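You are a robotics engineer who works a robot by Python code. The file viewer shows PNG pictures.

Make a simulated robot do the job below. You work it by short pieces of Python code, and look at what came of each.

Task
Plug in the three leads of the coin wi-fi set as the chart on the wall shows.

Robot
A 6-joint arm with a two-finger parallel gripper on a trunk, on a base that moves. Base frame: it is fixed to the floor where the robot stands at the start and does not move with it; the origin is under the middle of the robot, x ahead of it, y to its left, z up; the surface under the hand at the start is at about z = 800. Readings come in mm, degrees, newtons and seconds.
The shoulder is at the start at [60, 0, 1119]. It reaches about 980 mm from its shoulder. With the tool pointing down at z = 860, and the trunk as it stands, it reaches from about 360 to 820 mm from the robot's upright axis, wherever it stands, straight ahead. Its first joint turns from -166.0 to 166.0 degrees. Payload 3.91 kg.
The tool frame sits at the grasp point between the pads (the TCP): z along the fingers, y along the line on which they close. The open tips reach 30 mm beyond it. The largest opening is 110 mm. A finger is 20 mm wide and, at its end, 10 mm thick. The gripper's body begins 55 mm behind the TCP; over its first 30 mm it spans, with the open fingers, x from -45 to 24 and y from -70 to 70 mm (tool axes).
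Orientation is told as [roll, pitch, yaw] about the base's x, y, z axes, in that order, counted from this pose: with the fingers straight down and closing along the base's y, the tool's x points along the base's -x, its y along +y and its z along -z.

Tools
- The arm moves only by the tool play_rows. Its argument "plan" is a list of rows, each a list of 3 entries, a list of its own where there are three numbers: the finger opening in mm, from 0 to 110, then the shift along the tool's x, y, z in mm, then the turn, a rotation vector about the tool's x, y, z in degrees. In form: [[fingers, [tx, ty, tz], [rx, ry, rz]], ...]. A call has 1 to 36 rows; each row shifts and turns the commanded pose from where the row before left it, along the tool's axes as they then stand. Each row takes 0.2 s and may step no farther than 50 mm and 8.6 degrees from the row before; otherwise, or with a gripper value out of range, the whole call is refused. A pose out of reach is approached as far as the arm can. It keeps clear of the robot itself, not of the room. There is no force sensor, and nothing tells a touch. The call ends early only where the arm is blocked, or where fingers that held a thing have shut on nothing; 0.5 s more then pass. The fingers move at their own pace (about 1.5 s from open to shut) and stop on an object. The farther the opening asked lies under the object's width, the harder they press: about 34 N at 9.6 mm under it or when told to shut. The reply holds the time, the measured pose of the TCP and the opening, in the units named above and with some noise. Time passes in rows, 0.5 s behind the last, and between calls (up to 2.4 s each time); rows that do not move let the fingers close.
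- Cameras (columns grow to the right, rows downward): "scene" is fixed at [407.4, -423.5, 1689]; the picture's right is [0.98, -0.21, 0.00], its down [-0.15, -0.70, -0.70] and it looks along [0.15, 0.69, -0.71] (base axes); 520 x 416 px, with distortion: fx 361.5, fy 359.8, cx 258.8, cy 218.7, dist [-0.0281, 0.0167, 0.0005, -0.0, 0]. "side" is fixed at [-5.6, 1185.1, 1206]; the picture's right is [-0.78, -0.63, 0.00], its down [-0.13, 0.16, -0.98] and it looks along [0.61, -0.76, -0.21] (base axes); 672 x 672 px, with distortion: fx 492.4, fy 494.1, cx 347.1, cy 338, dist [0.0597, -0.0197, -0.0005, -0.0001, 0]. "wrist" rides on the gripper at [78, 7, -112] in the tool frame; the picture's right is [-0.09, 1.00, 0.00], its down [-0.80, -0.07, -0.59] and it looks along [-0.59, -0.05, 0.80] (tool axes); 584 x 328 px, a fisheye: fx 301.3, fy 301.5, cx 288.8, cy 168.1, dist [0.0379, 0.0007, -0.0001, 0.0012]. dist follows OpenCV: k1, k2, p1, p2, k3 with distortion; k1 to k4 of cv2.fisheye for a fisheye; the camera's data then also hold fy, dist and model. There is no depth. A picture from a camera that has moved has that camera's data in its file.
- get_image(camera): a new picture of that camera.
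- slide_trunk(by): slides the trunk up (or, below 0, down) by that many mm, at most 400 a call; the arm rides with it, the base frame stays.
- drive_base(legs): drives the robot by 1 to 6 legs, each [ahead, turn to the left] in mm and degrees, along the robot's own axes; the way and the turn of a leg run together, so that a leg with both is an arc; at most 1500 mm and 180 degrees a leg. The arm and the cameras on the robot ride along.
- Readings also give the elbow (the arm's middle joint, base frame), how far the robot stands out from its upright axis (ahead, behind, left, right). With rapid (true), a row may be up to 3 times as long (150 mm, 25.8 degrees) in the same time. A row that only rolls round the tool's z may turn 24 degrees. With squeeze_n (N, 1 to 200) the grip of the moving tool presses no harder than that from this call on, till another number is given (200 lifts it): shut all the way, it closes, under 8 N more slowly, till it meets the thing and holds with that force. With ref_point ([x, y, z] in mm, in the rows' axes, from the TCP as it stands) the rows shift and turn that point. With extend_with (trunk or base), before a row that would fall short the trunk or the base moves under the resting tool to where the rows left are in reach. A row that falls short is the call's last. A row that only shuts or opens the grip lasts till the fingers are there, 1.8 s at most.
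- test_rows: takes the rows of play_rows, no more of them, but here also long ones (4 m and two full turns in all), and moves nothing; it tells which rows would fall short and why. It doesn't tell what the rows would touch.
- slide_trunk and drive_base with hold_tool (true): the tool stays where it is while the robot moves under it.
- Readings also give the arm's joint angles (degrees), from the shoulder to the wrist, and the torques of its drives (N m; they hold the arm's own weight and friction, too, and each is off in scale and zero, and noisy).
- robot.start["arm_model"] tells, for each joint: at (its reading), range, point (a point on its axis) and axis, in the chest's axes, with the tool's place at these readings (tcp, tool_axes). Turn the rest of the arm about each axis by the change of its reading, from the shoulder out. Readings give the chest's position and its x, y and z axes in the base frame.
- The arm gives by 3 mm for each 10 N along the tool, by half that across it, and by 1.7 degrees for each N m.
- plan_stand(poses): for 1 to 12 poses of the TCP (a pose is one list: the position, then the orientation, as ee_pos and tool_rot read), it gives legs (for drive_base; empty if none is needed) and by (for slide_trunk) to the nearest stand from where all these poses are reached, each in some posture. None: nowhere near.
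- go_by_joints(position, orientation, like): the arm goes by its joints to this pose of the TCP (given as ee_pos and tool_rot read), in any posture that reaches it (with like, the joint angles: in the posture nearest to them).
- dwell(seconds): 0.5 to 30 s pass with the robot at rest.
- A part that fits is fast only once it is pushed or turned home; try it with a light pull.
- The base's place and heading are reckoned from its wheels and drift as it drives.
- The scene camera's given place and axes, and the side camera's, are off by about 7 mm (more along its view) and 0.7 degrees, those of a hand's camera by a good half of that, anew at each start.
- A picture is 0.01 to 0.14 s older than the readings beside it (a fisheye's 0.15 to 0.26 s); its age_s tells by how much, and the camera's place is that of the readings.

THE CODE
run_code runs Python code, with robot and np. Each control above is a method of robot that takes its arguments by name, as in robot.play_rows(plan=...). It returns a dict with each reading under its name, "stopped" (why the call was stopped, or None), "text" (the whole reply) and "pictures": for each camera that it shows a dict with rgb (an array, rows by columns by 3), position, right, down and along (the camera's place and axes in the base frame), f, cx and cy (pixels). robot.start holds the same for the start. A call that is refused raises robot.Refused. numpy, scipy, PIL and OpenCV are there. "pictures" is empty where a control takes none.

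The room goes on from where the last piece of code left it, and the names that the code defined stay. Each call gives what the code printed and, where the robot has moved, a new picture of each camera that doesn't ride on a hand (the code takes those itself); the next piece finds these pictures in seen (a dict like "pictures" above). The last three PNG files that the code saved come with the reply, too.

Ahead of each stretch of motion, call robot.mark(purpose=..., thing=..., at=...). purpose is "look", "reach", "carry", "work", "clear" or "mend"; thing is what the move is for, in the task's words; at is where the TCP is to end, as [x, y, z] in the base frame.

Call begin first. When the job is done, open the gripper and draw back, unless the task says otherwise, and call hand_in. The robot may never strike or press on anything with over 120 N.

Request:
begin()

```text
The code runs in /workdir/runs/start0.
time_s: 0.0
ee_pos: [416.9, -100.0, 1189.3]
tool_rot: [0.0, 0.1, 0.0]
opening: 110.0
joint angles: [15.7, -2.4, 0.0, 117.9, 0.0, 64.5, -15.7]
joint torques: [-0.46, -8.16, 0.39, -5.14, 0.03, 0.02, 0.0]
elbow: [79.0, -7.5, 1520.0]
trunk travel left (down, up): [-544.0, 66.0]
robot x, y, heading: [0.4, 2.2, -0.2]
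stands out: [468.0, 260.0, 263.0, 263.0]
chest position: [-0.7, 0.6, 1118.5]
chest axes: [[1.0, 0.0, -0.0001], [0.0, 1.0, 0.0], [0.0001, 0.0, 1.0]]
at 0 s; pictures: scene, side
```

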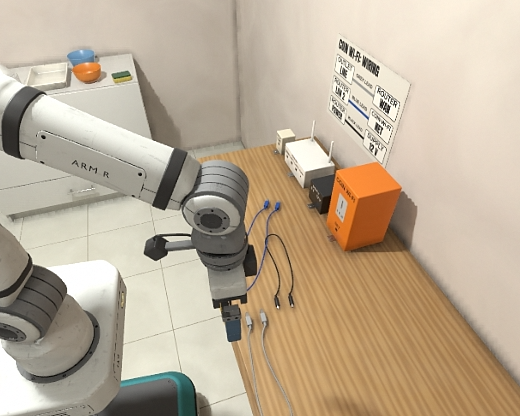

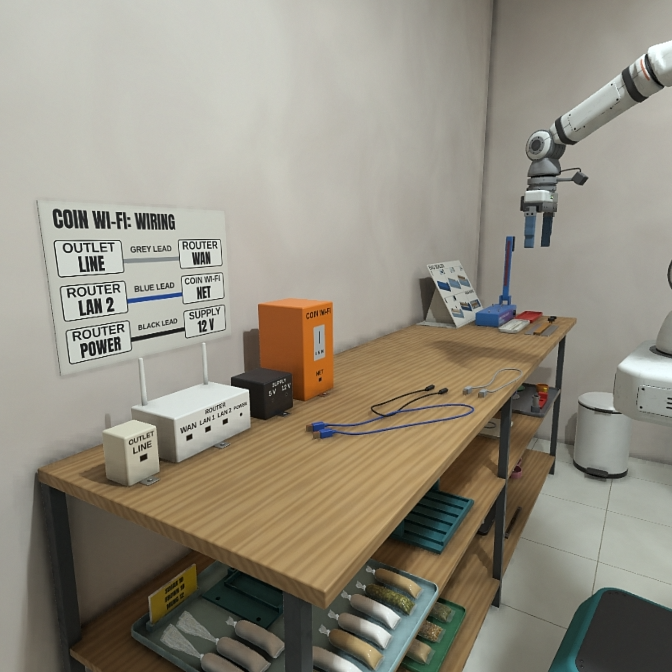

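```python
import cv2, json
from PIL import Image
s=robot.start
for k,v in s.items():
    if k!='pictures': print(k, v)
for k,p in s['pictures'].items():
    print(k,{a:b for a,b in p.items() if a!='rgb'})
def save(img,name,box=None,z=1):
    if box: img=img[box[1]:box[3],box[0]:box[2]]
    img=cv2.resize(img,None,fx=z,fy=z,interpolation=cv2.INTER_CUBIC)
    Image.fromarray(img).save(name)
save(s['pictures']['side']['rgb'],'a.png',(20,180,360,510),3)
save(s['pictures']['scene']['rgb'],'b.png',(200,100,420,416),4)
w=robot.get_image(camera='wrist')
print(w.keys()); print({a:b for a,b in w['pictures']['wrist'].items() if a!='rgb'})
save(w['pictures']['wrist']['rgb'],'c.png',None,2)
```

```text
stopped None
text time_s: 0.0
ee_pos: [416.9, -100.0, 1189.3]
tool_rot: [0.0, 0.1, 0.0]
opening: 110.0
joint angles: [15.7, -2.4, 0.0, 117.9, 0.0, 64.5, -15.7]
joint torques: [-0.46, -8.16, 0.39, -5.14, 0.03, 0.02, 0.0]
elbow: [79.0, -7.5, 1520.0]
trunk travel left (down, up): [-544.0, 66.0]
robot x, y, heading: [0.4, 2.2, -0.2]
stands out: [468.0, 260.0, 263.0, 263.0]
chest position: [-0.7, 0.6, 1118.5]
chest axes: [[1.0, 0.0, -0.0001], [0.0, 1.0, 0.0], [0.0001, 0.0, 1.0]]
time_s 0.0
ee_pos [416.9, -100.0, 1189.3]
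tool_rot [0.0, 0.1, 0.0]
opening 110.0
joint angles [15.7, -2.4, 0.0, 117.9, 0.0, 64.5, -15.7]
joint torques [-0.46, -8.16, 0.39, -5.14, 0.03, 0.02, 0.0]
elbow [79.0, -7.5, 1520.0]
trunk travel left (down, up) [-544.0, 66.0]
robot x, y, heading [0.4, 2.2, -0.2]
stands out [468.0, 260.0, 263.0, 263.0]
chest position [-0.7, 0.6, 1118.5]
chest axes [[1.0, 0.0, -0.0001], [0.0, 1.0, 0.0], [0.0001, 0.0, 1.0]]
arm_model {'at': [15.69, -2.39, 0.0, 117.91, -0.03, 64.46, -15.65], 'range': [[-164.0, 164.0], [-84.0, 118.0], [0.0, 0.0], [2.0, 147.0], [-164.0, 164.0], [-115.0, 115.0], [-172.0, 172.0]], 'point': [[60.0, 0.0, -159.8], [59.9, 0.0, 0.2], [55.1, 1.3, 120.1], [80.2, -5.7, 401.4], [198.8, -39.0, 384.5], [417.4, -100.4, 276.1], [417.4, -100.5, 206.1]], 'axis': [[0.0001, 0.0, -1.0], [0.2705, 0.9627, 0.0], [0.0, 0.0, 0.0], [0.2705, 0.9627, 0.0], [0.8688, -0.2441, -0.4308], [0.2703, 0.9628, -0.0004], [0.0003, -0.0005, -1.0]], 'slides': [False, False, False, False, False, False, False], 'tcp': [417.4, -100.5, 71.1], 'tool_axes': [[-1.0, 0.0006, -0.0003], [0.0006, 1.0, -0.0005], [0.0003, -0.0005, -1.0]]}
scene {'position': array([ 407.4, -423.5, 1689. ]), 'right': array([ 0.9783, -0.2073,  0.    ]), 'down': array([-0.148 , -0.6982, -0.7004]), 'along': array([ 0.1452,  0.6852, -0.7137]), 'f': 361.5, 'cx': 258.8, 'cy': 218.7, 'fy': 359.8, 'dist': array([-0.0281,  0.0167,  0.0005, -0.    ,  0.    ]), 'model': 'radial', 'age_s': 0.042}
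wrist {'position': array([ 339.1,  -92.8, 1300.5]), 'right': array([ 0.0884,  0.9961, -0.0016]), 'down': array([ 0.8008, -0.0701,  0.5947]), 'along': array([ 0.5923, -0.0538, -0.8039]), 'f': 301.3, 'cx': 288.8, 'cy': 168.1, 'fy': 301.5, 'dist': array([ 0.0379,  0.0007, -0.0001,  0.0012]), 'model': 'fisheye', 'age_s': 0.228}
side {'position': array([  -5.6, 1185.1, 1206. ]), 'right': array([-0.7792, -0.6267,  0.    ]), 'down': array([-0.1296,  0.1612, -0.9784]), 'along': array([ 0.6132, -0.7624, -0.2069]), 'f': 492.4, 'cx': 347.1, 'cy': 338.0, 'fy': 494.1, 'dist': array([ 0.0597, -0.0197, -0.0005, -0.0001,  0.    ]), 'model': 'radial', 'age_s': 0.063}
dict_keys(['stopped', 'text', 'taken', 'pictures'])
{'position': array([ 339.1,  -92.8, 1300.5]), 'right': array([ 0.0884,  0.9961, -0.0016]), 'down': array([ 0.8008, -0.0701,  0.5947]), 'along': array([ 0.5923, -0.0538, -0.8039]), 'f': 301.3, 'cx': 288.8, 'cy': 168.1, 'fy': 301.5, 'dist': array([ 0.0379,  0.0007, -0.0001,  0.0012]), 'model': 'fisheye', 'age_s': 0.228}
at 0 s; pictures: a.png, b.png, c.png
```

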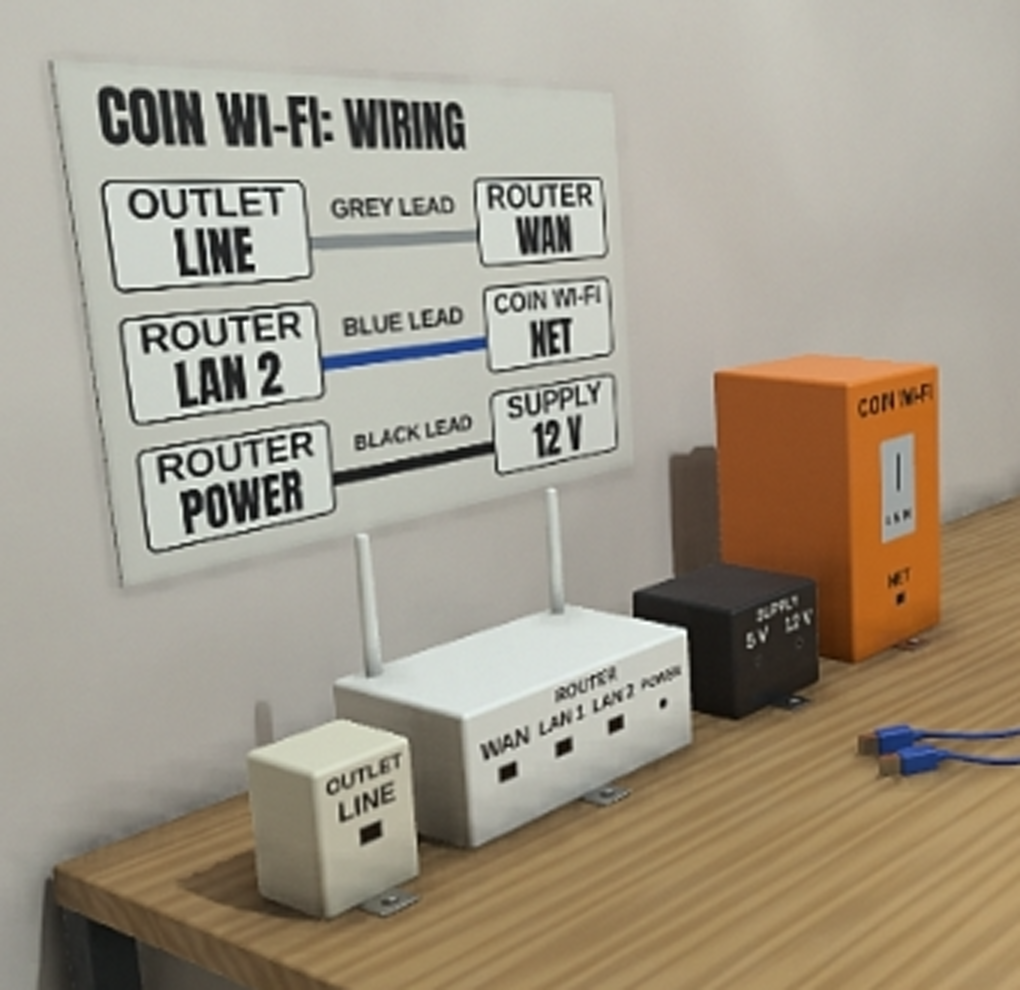

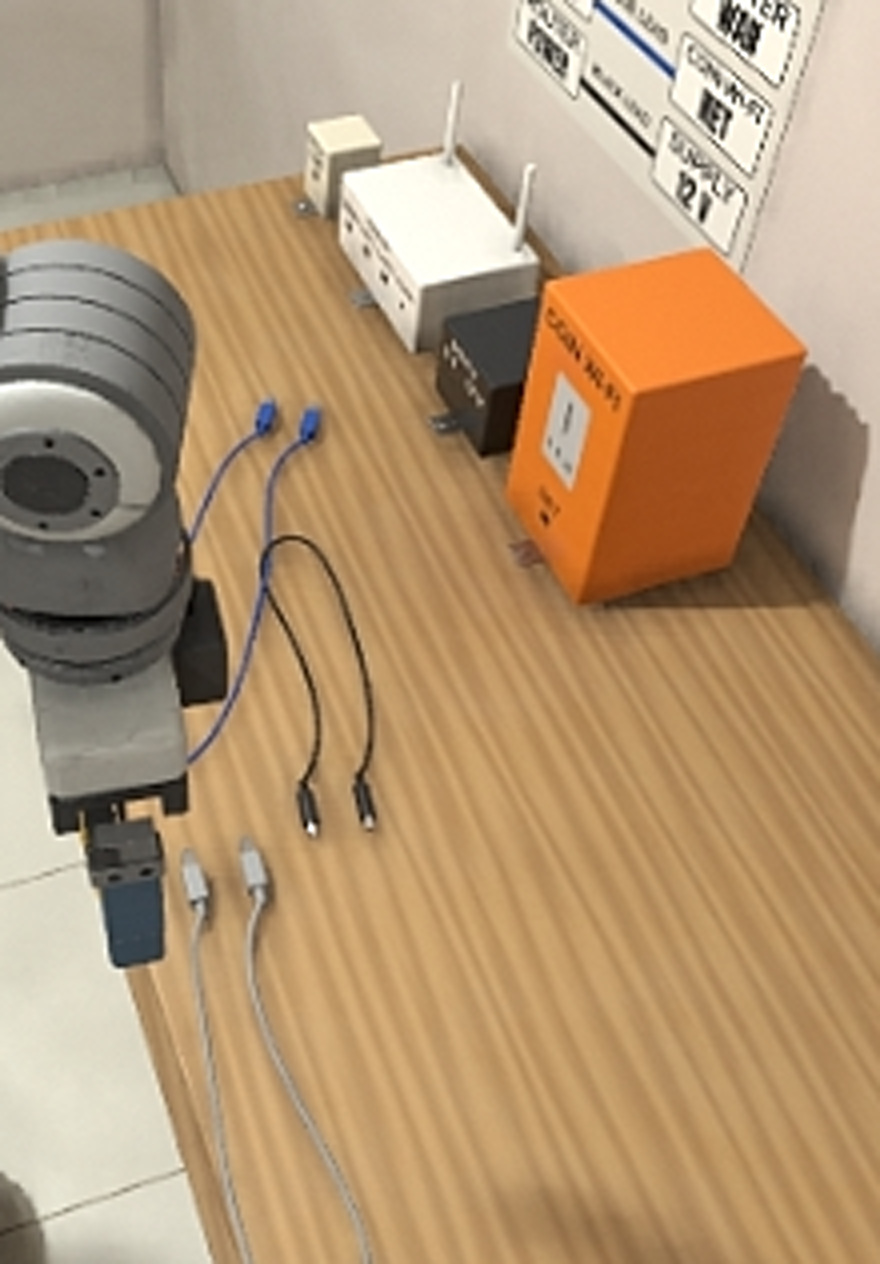

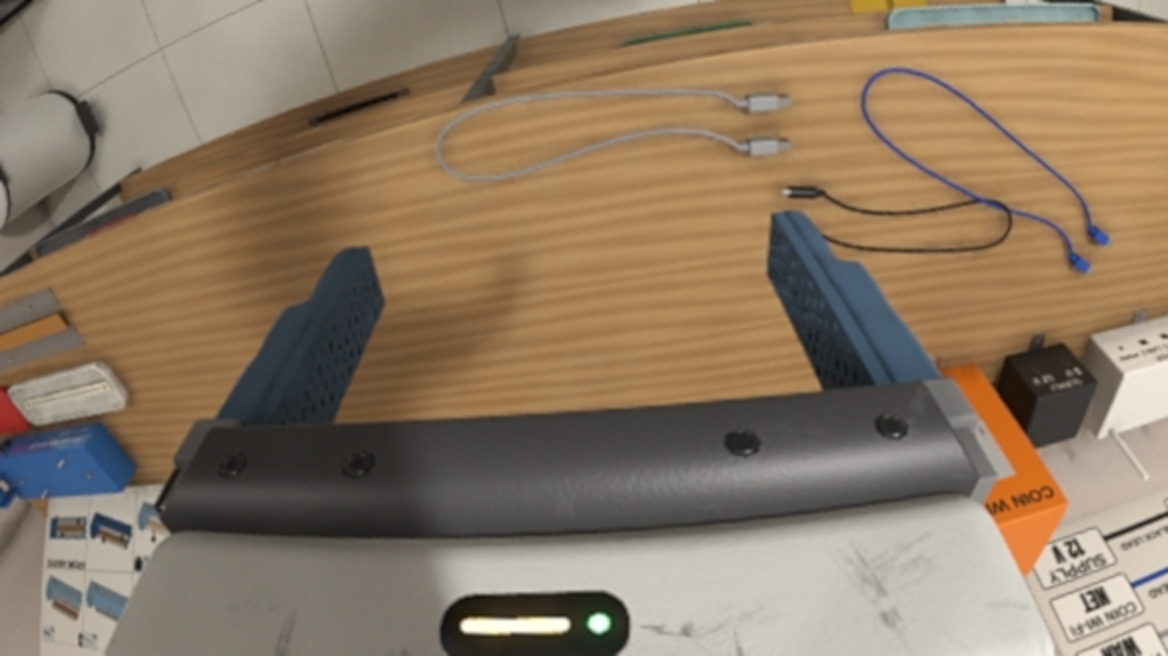

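```python
from scipy.spatial.transform import Rotation as Rot
from scipy.optimize import least_squares
def Kmat(p): return np.array([[p['f'],0,p['cx']],[0,p['fy'],p['cy']],[0,0,1.]])
def Rcam(p):
    R=np.array([p['right'],p['down'],p['along']]).T
    u,_,vt=np.linalg.svd(R); return u@vt
def undist(p,uv):
    uv=np.array(uv,float).reshape(-1,1,2)
    if p['model']=='fisheye': n=cv2.fisheye.undistortPoints(uv,Kmat(p),np.array(p['dist'],float))
    else: n=cv2.undistortPoints(uv,Kmat(p),np.array(p['dist'],float))
    n=n.reshape(-1,2); return np.c_[n,np.ones(len(n))]
def ray(p,uv):
    d=Rcam(p)@undist(p,uv)[0]; return np.array(p['position'],float),d/np.linalg.norm(d)
def proj(p,X):
    X=np.array(X,float).reshape(-1,3); c=(X-p['position'])@Rcam(p)
    if p['model']=='fisheye':
        r=np.hypot(c[:,0],c[:,1]); th=np.arctan2(r,c[:,2]); k=p['dist']
        td=th*(1+k[0]*th**2+k[1]*th**4+k[2]*th**6+k[3]*th**8); sc=td/np.maximum(r,1e-9)
        return np.c_[p['f']*c[:,0]*sc+p['cx'],p['fy']*c[:,1]*sc+p['cy']]
    return cv2.projectPoints(c,np.zeros(3),np.zeros(3),Kmat(p),np.array(p['dist'],float))[0].reshape(-1,2)
def onz(p,uv,z):
    o,d=ray(p,uv); return o+d*(z-o[2])/d[2]
def tri(obs):
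    A=np.zeros((3,3));b=np.zeros(3)
    for p,uv in obs:
        o,d=ray(p,uv);M=np.eye(3)-np.outer(d,d);A+=M;b+=M@o
    X=np.linalg.solve(A,b)
    return X,[np.round(proj(p,X)[0]-uv,1) for p,uv in obs]
def grab(cam,n=6):
    ps=[robot.get_image(camera=cam)['pictures'][cam] for i in range(n)]
    p=dict(ps[-1]); p['rgb']=np.clip(np.mean([q['rgb'].astype(float) for q in ps],0)+.5,0,255).astype(np.uint8)
    for k in ['position','right','down','along']: p[k]=np.mean([q[k] for q in ps],0)
    return p
def zoom(p,box,z,name,pts=None,gam=1.0,step=10):
    img=p['rgb'] if isinstance(p,dict) else p
    x0,y0,x1,y1=box
    c=img[y0:y1,x0:x1]
    c=(255*(c/255.)**gam).astype(np.uint8)
    c=np.ascontiguousarray(cv2.resize(c,None,fx=z,fy=z,interpolation=cv2.INTER_CUBIC))
    for x in range((x0//step+1)*step,x1,step):
        X=int((x-x0+.5)*z); cv2.line(c,(X,0),(X,8),(255,255,0),1); cv2.putText(c,str(x),(X-12,20),0,.35,(255,255,0),1)
    for y in range((y0//step+1)*step,y1,step):
        Y=int((y-y0+.5)*z); cv2.line(c,(0,Y),(8,Y),(255,255,0),1); cv2.putText(c,str(y),(10,Y+4),0,.35,(255,255,0),1)
    if pts is not None:
        for u,v in pts: cv2.circle(c,(int((u-x0+.5)*z),int((v-y0+.5)*z)),2,(255,0,0),-1)
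    Image.fromarray(c).save(name)
np.set_printoptions(precision=2,suppress=True)
S0=grab('scene');D0=grab('side');W0=grab('wrist')
print(W0['position'])
zoom(D0,(90,360,350,500),5,'a.png')
zoom(S0,(230,115,400,340),5,'b.png')
zoom(D0,(295,355,535,450),6,'c.png')
```

```text
[ 339.1  -92.8 1300.5]
at 0 s; pictures: a.png, b.png, c.png
```

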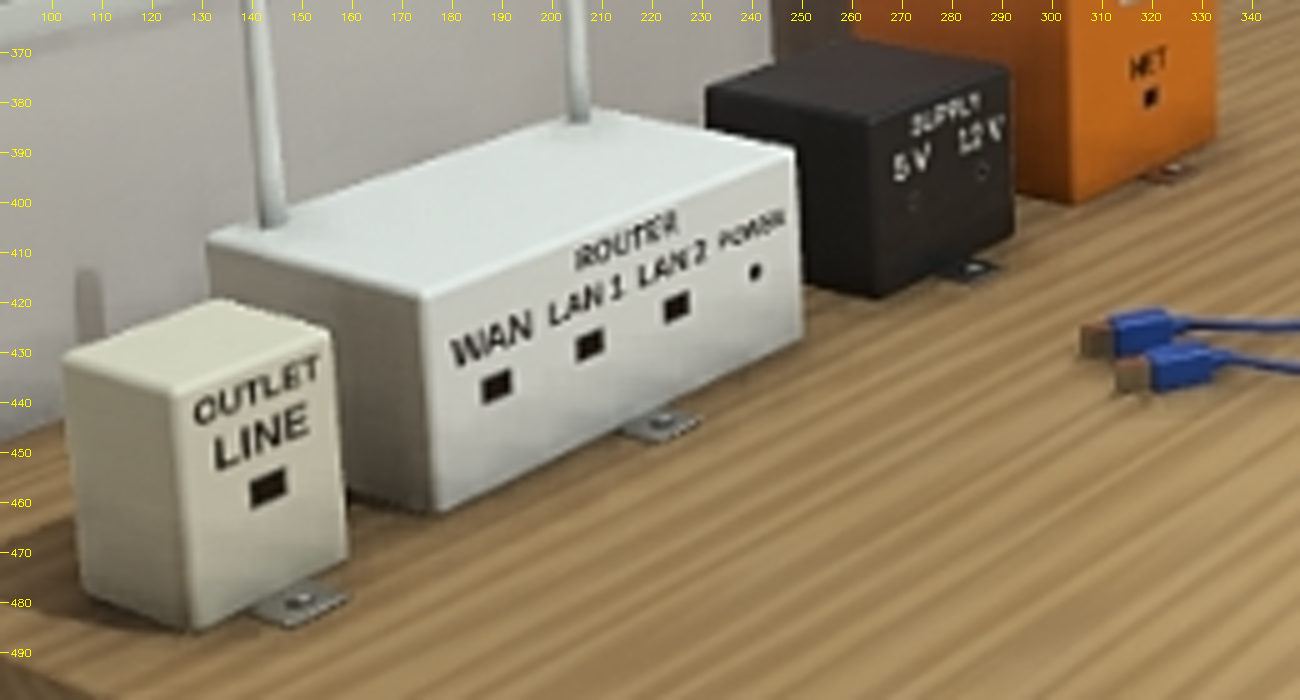

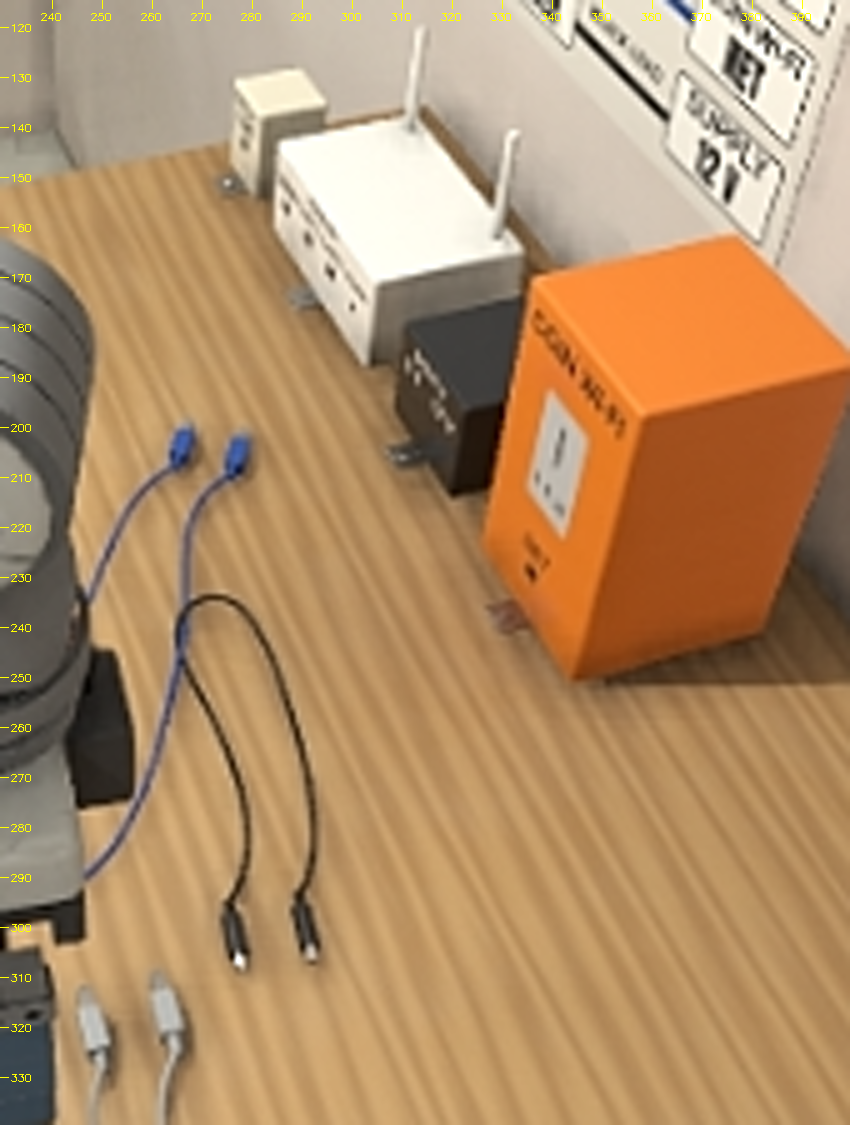

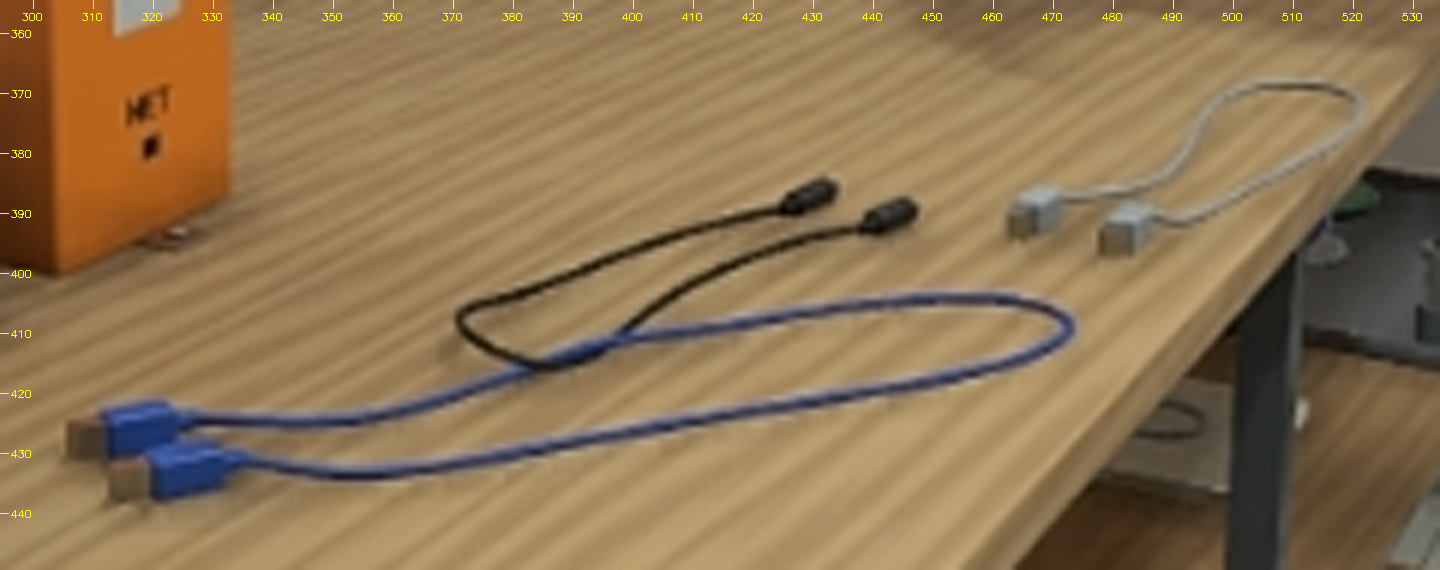

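```python
pts={'LINE':((143.3,457),(278.6,143.4),None),
'WAN':((189,436.6),(287,156),None),
'LAN1':((207.6,428.4),(291.2,162.4),None),
'LAN2':((225,421),(295.6,169),None),
'POWER':((240.6,414),(300,176),None),
'NET':((319.6,379),(335.8,229),None),
'blue1':((317.5,425),(277,206),(540,131)),
'blue2':((325.5,432.5),(266,204),(549,117.5)),
'blk1':((430,387),(290.6,299.5),None),
'blk2':((443.5,390.3),(276.5,301),(401,95.5)),
'gr1':((467.8,389),(263,317),(381,73)),
'gr2':((483,392),(248,319.5),(381,51)),
'rt_top_r':((248.5,389),(305.5,171),None),
'rt_top_l':((174.5,418.5),(285.6,143),None),
'rt_bot_r':((250.3,427),(303.5,187.5),None),
'or_bot_r':((333,387),(344.6,250.6),None),
'or_bot_l':((304,400),(326.4,222),None),
'su_bot_r':((292.5,406),(320,213.4),None),
'su_top_l':((263.5,383),(310.6,179),None),
}
for k,(d,sx,w) in pts.items():
    obs=[(D0,d),(S0,sx)]
    print(k,*tri(obs))
    if w: print('    ',*tri(obs+[(W0,w)]), onz(W0,w,808))
zoom(W0,(340,20,584,200),6,'a.png')
```

```text
LINE [747.64 796.43 842.11] [array([-1.6, -1.6]), array([-0.4,  0.8])]
WAN [758.1  702.56 843.34] [array([-1.3, -1.3]), array([-0.4,  0.8])]
LAN1 [763.11 658.62 843.54] [array([-1.2, -1.2]), array([-0.4,  0.7])]
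LAN2 [767.93 614.6  843.74] [array([-1.2, -1.2]), array([-0.5,  0.8])]
POWER [772.67 571.21 843.87] [array([-0.9, -0.9]), array([-0.4,  0.6])]
NET [807.35 288.66 845.38] [array([-0.6, -0.5]), array([-0.4,  0.5])]
blue1 [658.56 462.29 813.87] [array([-1. , -0.8]), array([-0.5,  0.6])]
     [654.01 464.29 811.67] [array([-0.,  1.]), array([-1.9,  0.8]), array([0. , 3.7])] [646.25 463.87 808.  ]
blue2 [622.1  479.89 813.23] [array([-1.6, -1.2]), array([-0.7,  0.8])]
     [618.18 481.04 810.94] [array([-0.5,  0.5]), array([-1.9,  1.3]), array([0.4, 3.5])] [610.69 478.93 808.  ]
blk1 [603.2   86.33 815.04] [array([-1.1, -0.5]), array([-0.8,  0.7])]
blk2 [563.12  89.46 815.24] [array([-1.4, -0.6]), array([-1.1,  0.8])]
     [560.27  90.4  813.76] [array([-0.5,  0.2]), array([-2.2,  1. ]), array([0.2, 3.1])] [556.57  91.56 808.  ]
gr1 [515.98  48.17 817.65] [array([-1.3, -0.5]), array([-1. ,  0.7])]
     [513.78  48.91 816.73] [array([-0.6,  0.1]), array([-1.9,  0.8]), array([0.1, 2.5])] [512.34  51.02 808.  ]
gr2 [475.22  48.9  818.27] [array([-1.4, -0.5]), array([-1.1,  0.8])]
     [473.68  48.26 817.53] [array([-0.7, -0.1]), array([-1.6,  1.2]), array([0.8, 2. ])] [472.77  49.46 808.  ]
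rt_top_r [780.52 541.57 888.57] [array([-0.9, -0.9]), array([-0.4,  0.7])]
rt_top_l [757.29 729.22 886.76] [array([-1.3, -1.4]), array([-0.4,  0.8])]
rt_bot_r [779.66 543.81 806.77] [array([-1.8, -1.7]), array([-0.8,  1.2])]
or_bot_r [818.09 225.69 807.46] [array([-1. , -0.8]), array([-0.7,  0.9])]
or_bot_l [802.61 354.19 809.63] [array([-1.3, -1.1]), array([-0.8,  1. ])]
su_bot_r [795.99 399.92 808.22] [array([-1.2, -1. ]), array([-0.6,  0.8])]
su_top_l [785.07 495.22 888.98] [array([-0.6, -0.6]), array([-0.3,  0.5])]
at 0 s; pictures: a.png
```

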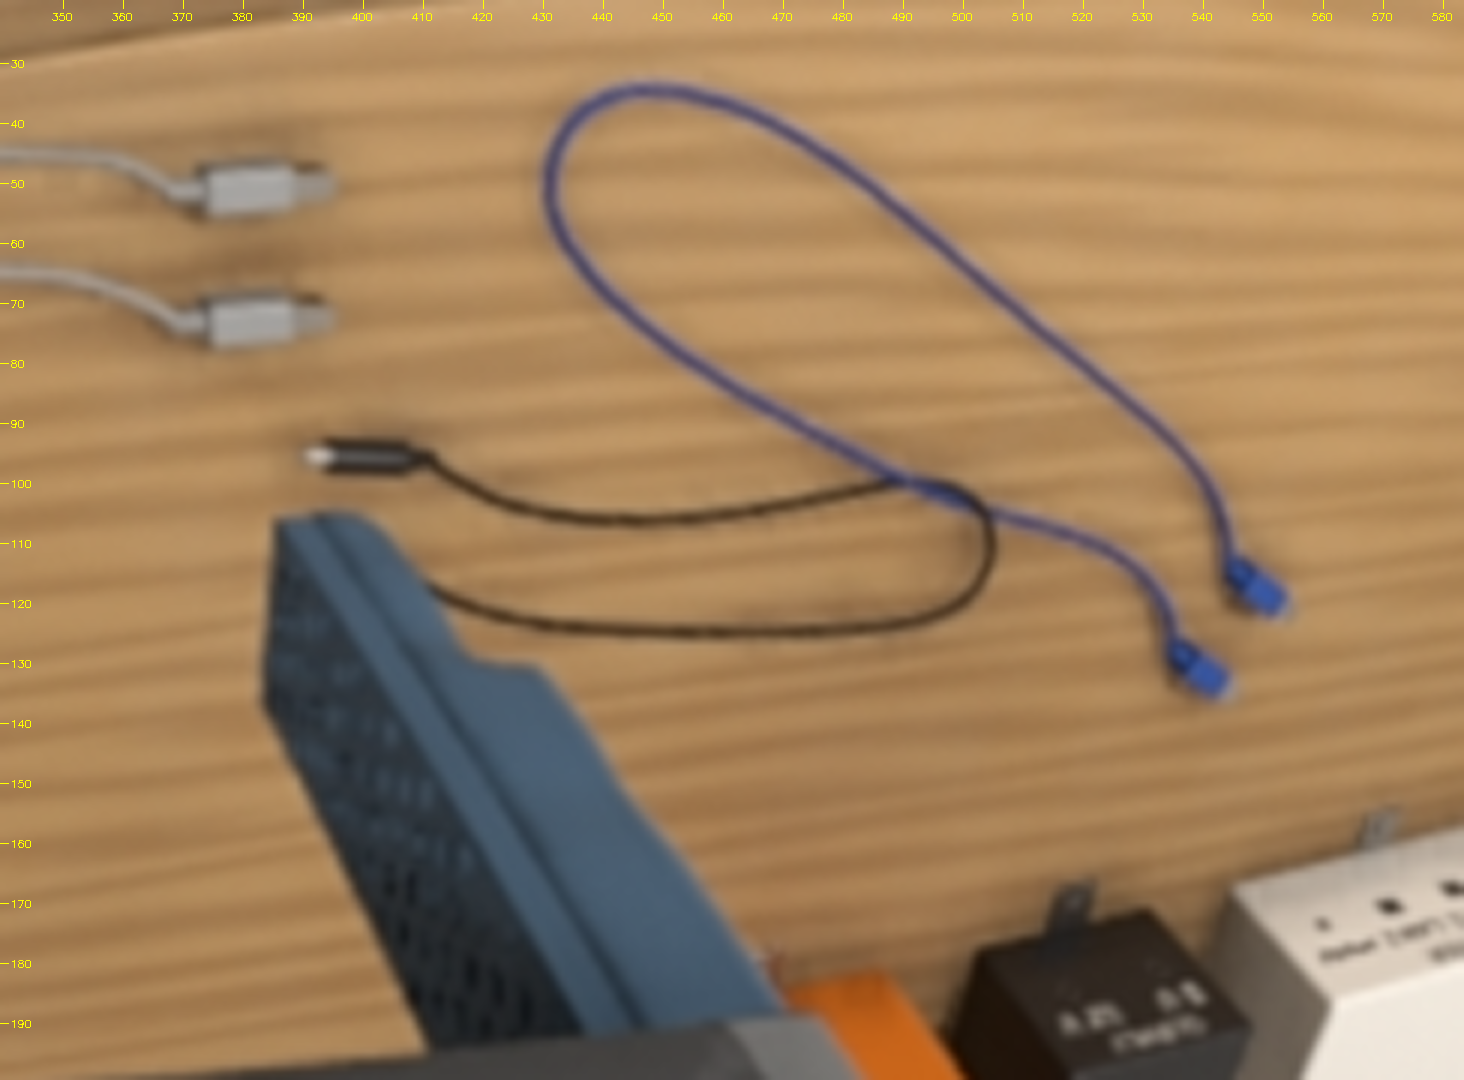

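```python
zoom(D0,(500,120,610,260),7,'a.png')
zoom(S0,(130,200,280,350),7,'b.png')
for uv in [(326,592),(400,512),(500,402),(576,319),(37,472)]: print(uv,onz(D0,uv,806))
for uv in [(232,341),(253,415)]: print(uv,onz(S0,uv,806))
def Rt(yaw,tilt,roll=0):
    return Rot.from_euler('xyz',[roll,-tilt,yaw],degrees=True).as_matrix()@np.diag([-1,1,-1.])
print(Rt(0,25))
poses=[[720,793,862,0,-25,6.5],[780,286,862,0,-25,6.5],[474,38,832,0,-25,88],[603,95,832,0,-20,-90],[650,455,832,0,-25,62],[560,90,832,0,-20,-90]]
print(robot.plan_stand(poses=poses)['text'])
```

```text
(326, 592) [324.53 813.   806.  ]
(400, 512) [347.58 621.98 806.  ]
(500, 402) [422.21  61.48 806.  ]
(576, 319) [  607.02 -1303.79   806.  ]
(37, 472) [902.07 898.98 806.  ]
(232, 341) [427.83   5.43 806.  ]
(253, 415) [ 446.13 -178.05  806.  ]
[[-0.91  0.    0.42]
 [ 0.    1.    0.  ]
 [-0.42  0.   -0.91]]
legs: [[0.0, 80.5], [456.2, 0.0], [0.0, -80.5]]
by: 0.0
at 0 s; pictures: scene, side, a.png, b.png
```

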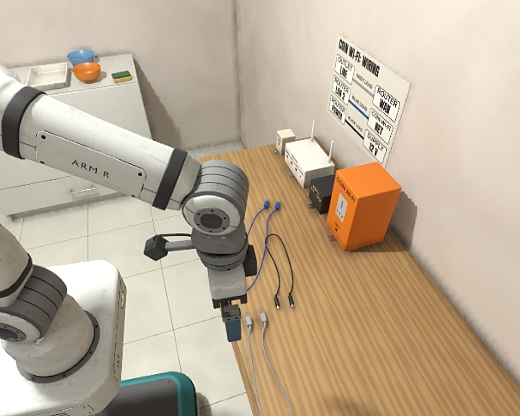

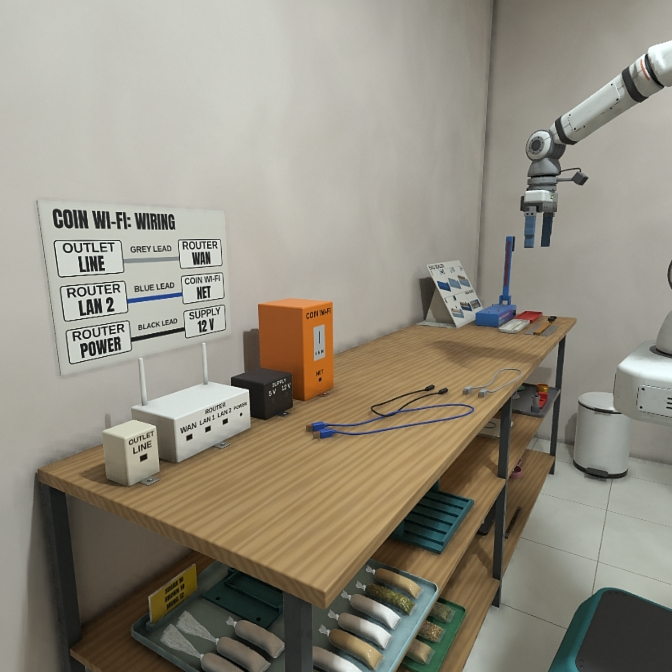

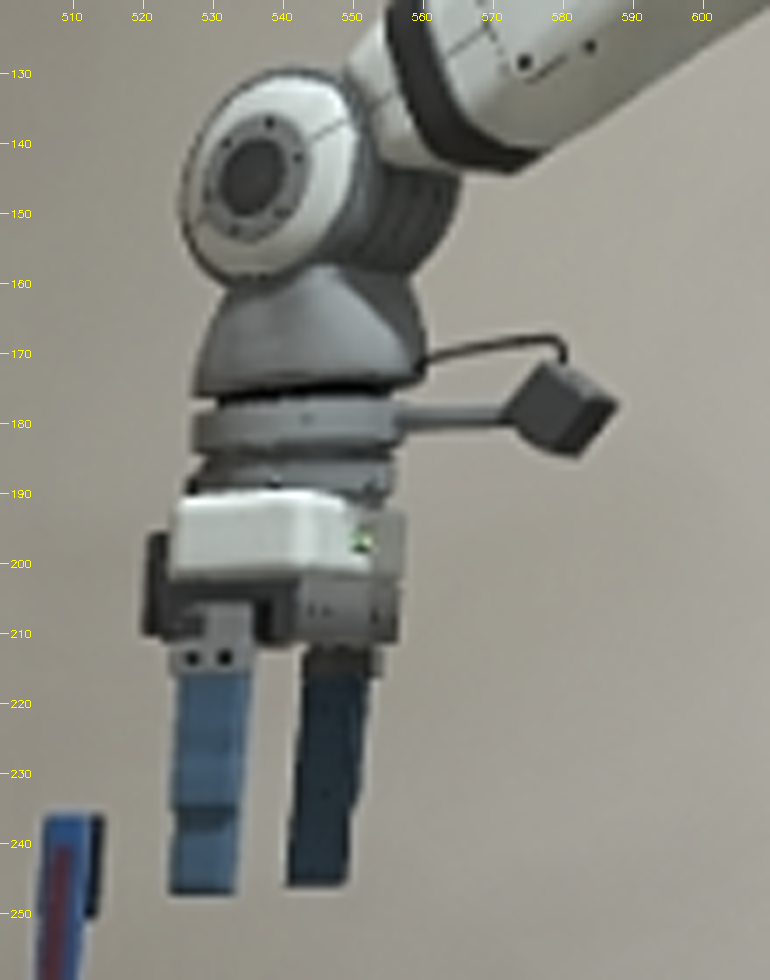

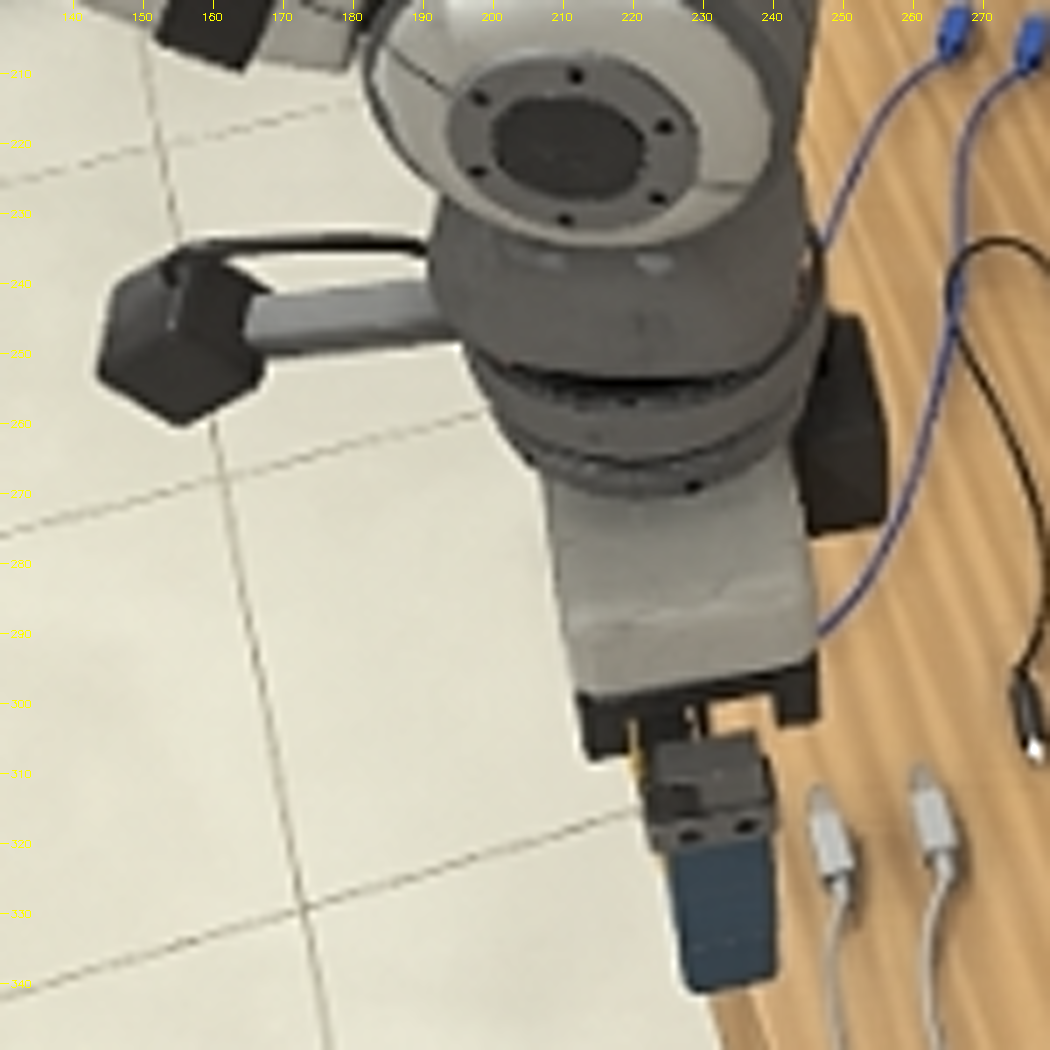

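```python
for z in (200,250,300,350):
    print(z,[onz(S0,uv,z)[:2] for uv in [(175,373),(189,378),(195,392),(198,412)]],[onz(D0,uv,z)[:2] for uv in [(551,670),(592,596),(601,589),(615,588),(670,604)]])
AM=robot.start['arm_model']
def fk(q):
    T=np.eye(4)
    for i in range(7):
        a=np.array(AM['axis'][i]); 
        if not a.any(): continue
        a=a/np.linalg.norm(a); p=np.array(AM['point'][i])
        R=Rot.from_rotvec(a*np.radians(q[i]-AM['at'][i])).as_matrix()
        M=np.eye(4);M[:3,:3]=R;M[:3,3]=p-R@p;T=T@M
    return T[:3,:3]@AM['tcp']+T[:3,3], T[:3,:3]@np.array(AM['tool_axes']).T
def ik(P,R,chest,head,q0):
    Rc=Rot.from_euler('z',head,degrees=True).as_matrix()
    p=Rc.T@(np.array(P)-chest); Rr=Rc.T@R
    def f(x):
        q=np.r_[x[:2],0,x[2:]];a,b=fk(q)
        return np.r_[a-p,300*Rot.from_matrix(Rr.T@b).as_rotvec()]
    r=least_squares(f,np.r_[q0[:2],q0[3:]]); return np.r_[r.x[:2],0,r.x[2:]],np.linalg.norm(r.fun)
for nm,P,y,t in [('LINE',(722,793,864),6.5,15),('NET',(778,285,862),6.5,25),('12V',(772,423,865),6.5,10),('gr',(474,42,832),88,15),('gr',(514,42,832),88,15),('bk',(603,92,832),-90,10),('bl',(650,455,832),62,25)]:
    print(nm,*ik(P,Rt(y,t),np.array([-16,460,1118.5]),6.5,np.array([0,30,0,70,0,70,0.])))
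```

```text
200 [array([192.5 , 210.68]), array([246.89, 178.8 ]), array([265.8 , 119.29]), array([270.46,  43.68])] [array([249.01, 104.68]), array([ 234.67, -217.95]), array([ 221.88, -264.96]), array([ 192.19, -295.46]), array([  63.93, -323.37])]
250 [array([199.72, 189.39]), array([252.28, 158.58]), array([270.56, 101.06]), array([275.06,  27.99])] [array([236.36, 158.38]), array([ 222.72, -148.21]), array([ 210.58, -192.89]), array([ 182.36, -221.88]), array([  60.47, -248.39])]
300 [array([206.93, 168.09]), array([257.67, 138.35]), array([275.31,  82.84]), array([279.66,  12.3 ])] [array([223.7 , 212.08]), array([210.78, -78.48]), array([ 199.27, -120.82]), array([ 172.53, -148.29]), array([  57.02, -173.42])]
350 [array([214.15, 146.8 ]), array([263.06, 118.13]), array([280.07,  64.61]), array([284.25,  -3.39])] [array([211.05, 265.78]), array([198.84,  -8.74]), array([187.97, -48.75]), array([162.7, -74.7]), array([ 53.56, -98.45])]
LINE [-20.6   65.9    0.    59.86  -8.07  40.45  26.11] 4.2244814457463316e-13
NET [ 22.96  63.25   0.    68.3   21.42  26.83 -40.31] 5.611126582342015e-11
12V [ 10.44  64.13   0.    62.83   2.63  43.23 -12.21] 2.5567701479139967e-13
gr [  54.6    60.76    0.     77.52   12.92   53.35 -144.89] 3.270985054916483e-10
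gr [  52.05   64.12    0.     69.75   12.88   57.26 -141.6 ] 3.7737340517497753e-10
bk [ 37.73  61.81   0.    74.29 -13.52  39.47  68.89] 2.925484781947882e-10
bl [  15.36   55.22    0.     93.84   48.99   31.94 -113.36] 2.3070399523616305e-13
at 0 s; pictures: none, as the robot has not moved
```

```python
robot.mark(purpose="reach",thing="the leads of the coin wi-fi set",at=[410,398,1189])
r=robot.drive_base(legs=[[0,92],[450,0],[0,-85.5]])
print(r['text'])
S1=grab('scene');D1=grab('side');W1=grab('wrist')
print(W1['position'])
zoom(W1,(0,0,584,328),2.5,'a.png',step=20)
```

```text
time_s: 11.5
ee_pos: [418.1, 417.5, 1190.0]
tool_rot: [0.0, 0.1, 6.5]
opening: 110.0
joint angles: [15.8, -2.3, 0.0, 117.9, 0.0, 64.5, -15.8]
joint torques: [-0.44, -8.26, 0.28, -5.34, 0.08, -0.06, -0.03]
elbow: [71.8, 476.0, 1517.8]
trunk travel left (down, up): [-544.0, 66.0]
robot x, y, heading: [-10.3, 472.8, 6.8]
stands out: [467.0, 260.0, 263.0, 263.0]
chest position: [-8.5, 469.2, 1118.5]
chest axes: [[0.9932, 0.1161, 0.0], [-0.1161, 0.9932, 0.0002], [0.0, -0.0002, 1.0]]
[ 339.2  415.4 1301.3]
at 11 s; pictures: scene, side, a.png
```

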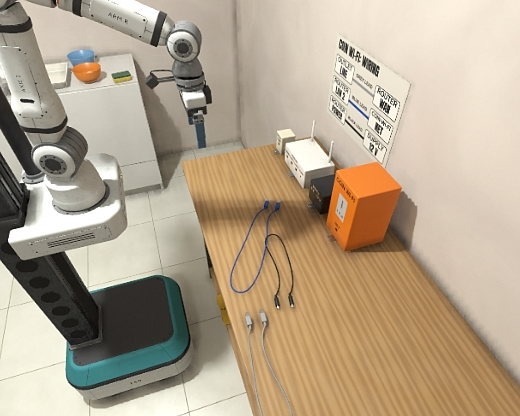

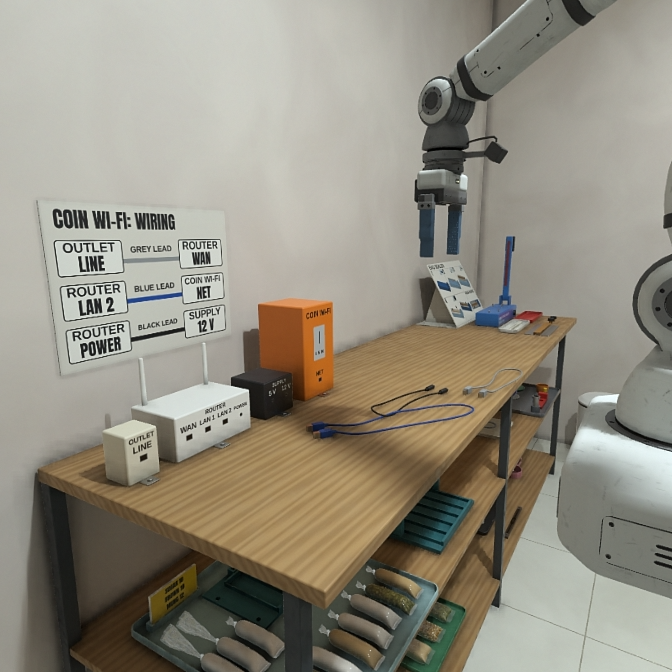

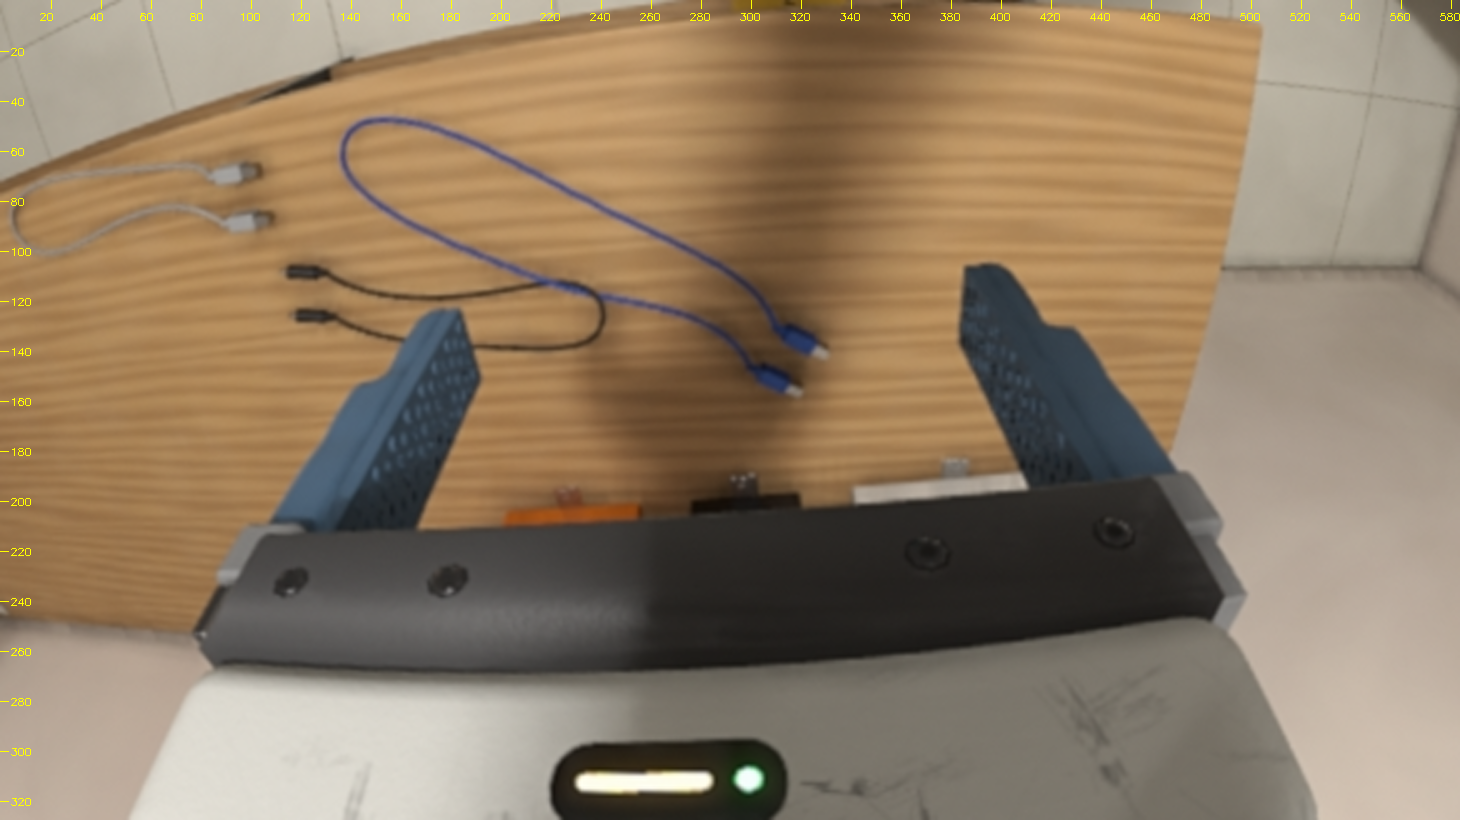

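```python
zoom(W1,(190,90,345,170),9,'a.png',gam=.7)
zoom(S1,(245,220,300,270),14,'b.png',gam=.7)
zoom(D1,(360,395,420,430),16,'c.png',gam=.7)
def plen(p,uvs,z=804):
    X=np.array([onz(p,uv,z) for uv in uvs]); return np.linalg.norm(np.diff(X,axis=0),axis=1).sum(),X[:,:2].round()
print('blue',plen(W1,np.array([(750,365),(725,330),(680,310),(560,285),(440,238),(370,198),(343,158),(355,127),(390,119),(460,140),(600,205),(720,265),(760,300),(778,328)])/2.5))
print('black',plen(W1,np.array([(330,274),(380,292),(440,298),(560,282),(595,295),(604,318),(585,342),(540,349),(400,340),(338,318)])/2.5))
print('grey',plen(W0,np.array([(735,101),(700,92),(580,93),(500,103),(452,125),(438,152),(452,174),(490,179),(560,160),(630,135),(690,131),(738,146)])/2))
rr=[robot.get_image(camera='wrist') for i in range(3)]
print([q['text'] for q in rr],[q['taken'] for q in rr],[q['pictures']['wrist']['position'] for q in rr], np.abs(rr[0]['pictures']['wrist']['rgb'].astype(int)-rr[1]['pictures']['wrist']['rgb']).mean())
```

```text
blue (np.float64(740.0104746626602), array([[652., 446.],
       [622., 425.],
       [605., 391.],
       [586., 302.],
       [546., 214.],
       [513., 163.],
       [481., 147.],
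       [458., 161.],
       [455., 189.],
       [473., 239.],
       [523., 335.],
       [568., 420.],
       [595., 450.],
       [619., 465.]]))
black (np.float64(476.3835240131181), array([[573., 115.],
       [590., 156.],
       [596., 206.],
       [583., 302.],
       [594., 328.],
       [613., 333.],
       [635., 317.],
       [641., 281.],
       [634., 164.],
       [613., 112.]]))
grey (np.float64(552.9850217120312), array([[ 472.,   27.],
       [ 464.,   -3.],
       [ 458., -102.],
       [ 460., -169.],
       [ 474., -212.],
       [ 497., -229.],
       [ 518., -221.],
       [ 527., -188.],
       [ 516., -124.],
       [ 498.,  -63.],
       [ 498.,  -12.],
       [ 513.,   30.]]))
['taken', 'taken', 'taken'] ['', '', ''] [array([ 339.2,  415.4, 1301.3]), array([ 339.2,  415.4, 1301.3]), array([ 339.2,  415.4, 1301.3])] 5.193822043100568
at 11 s; pictures: a.png, b.png, c.png
```

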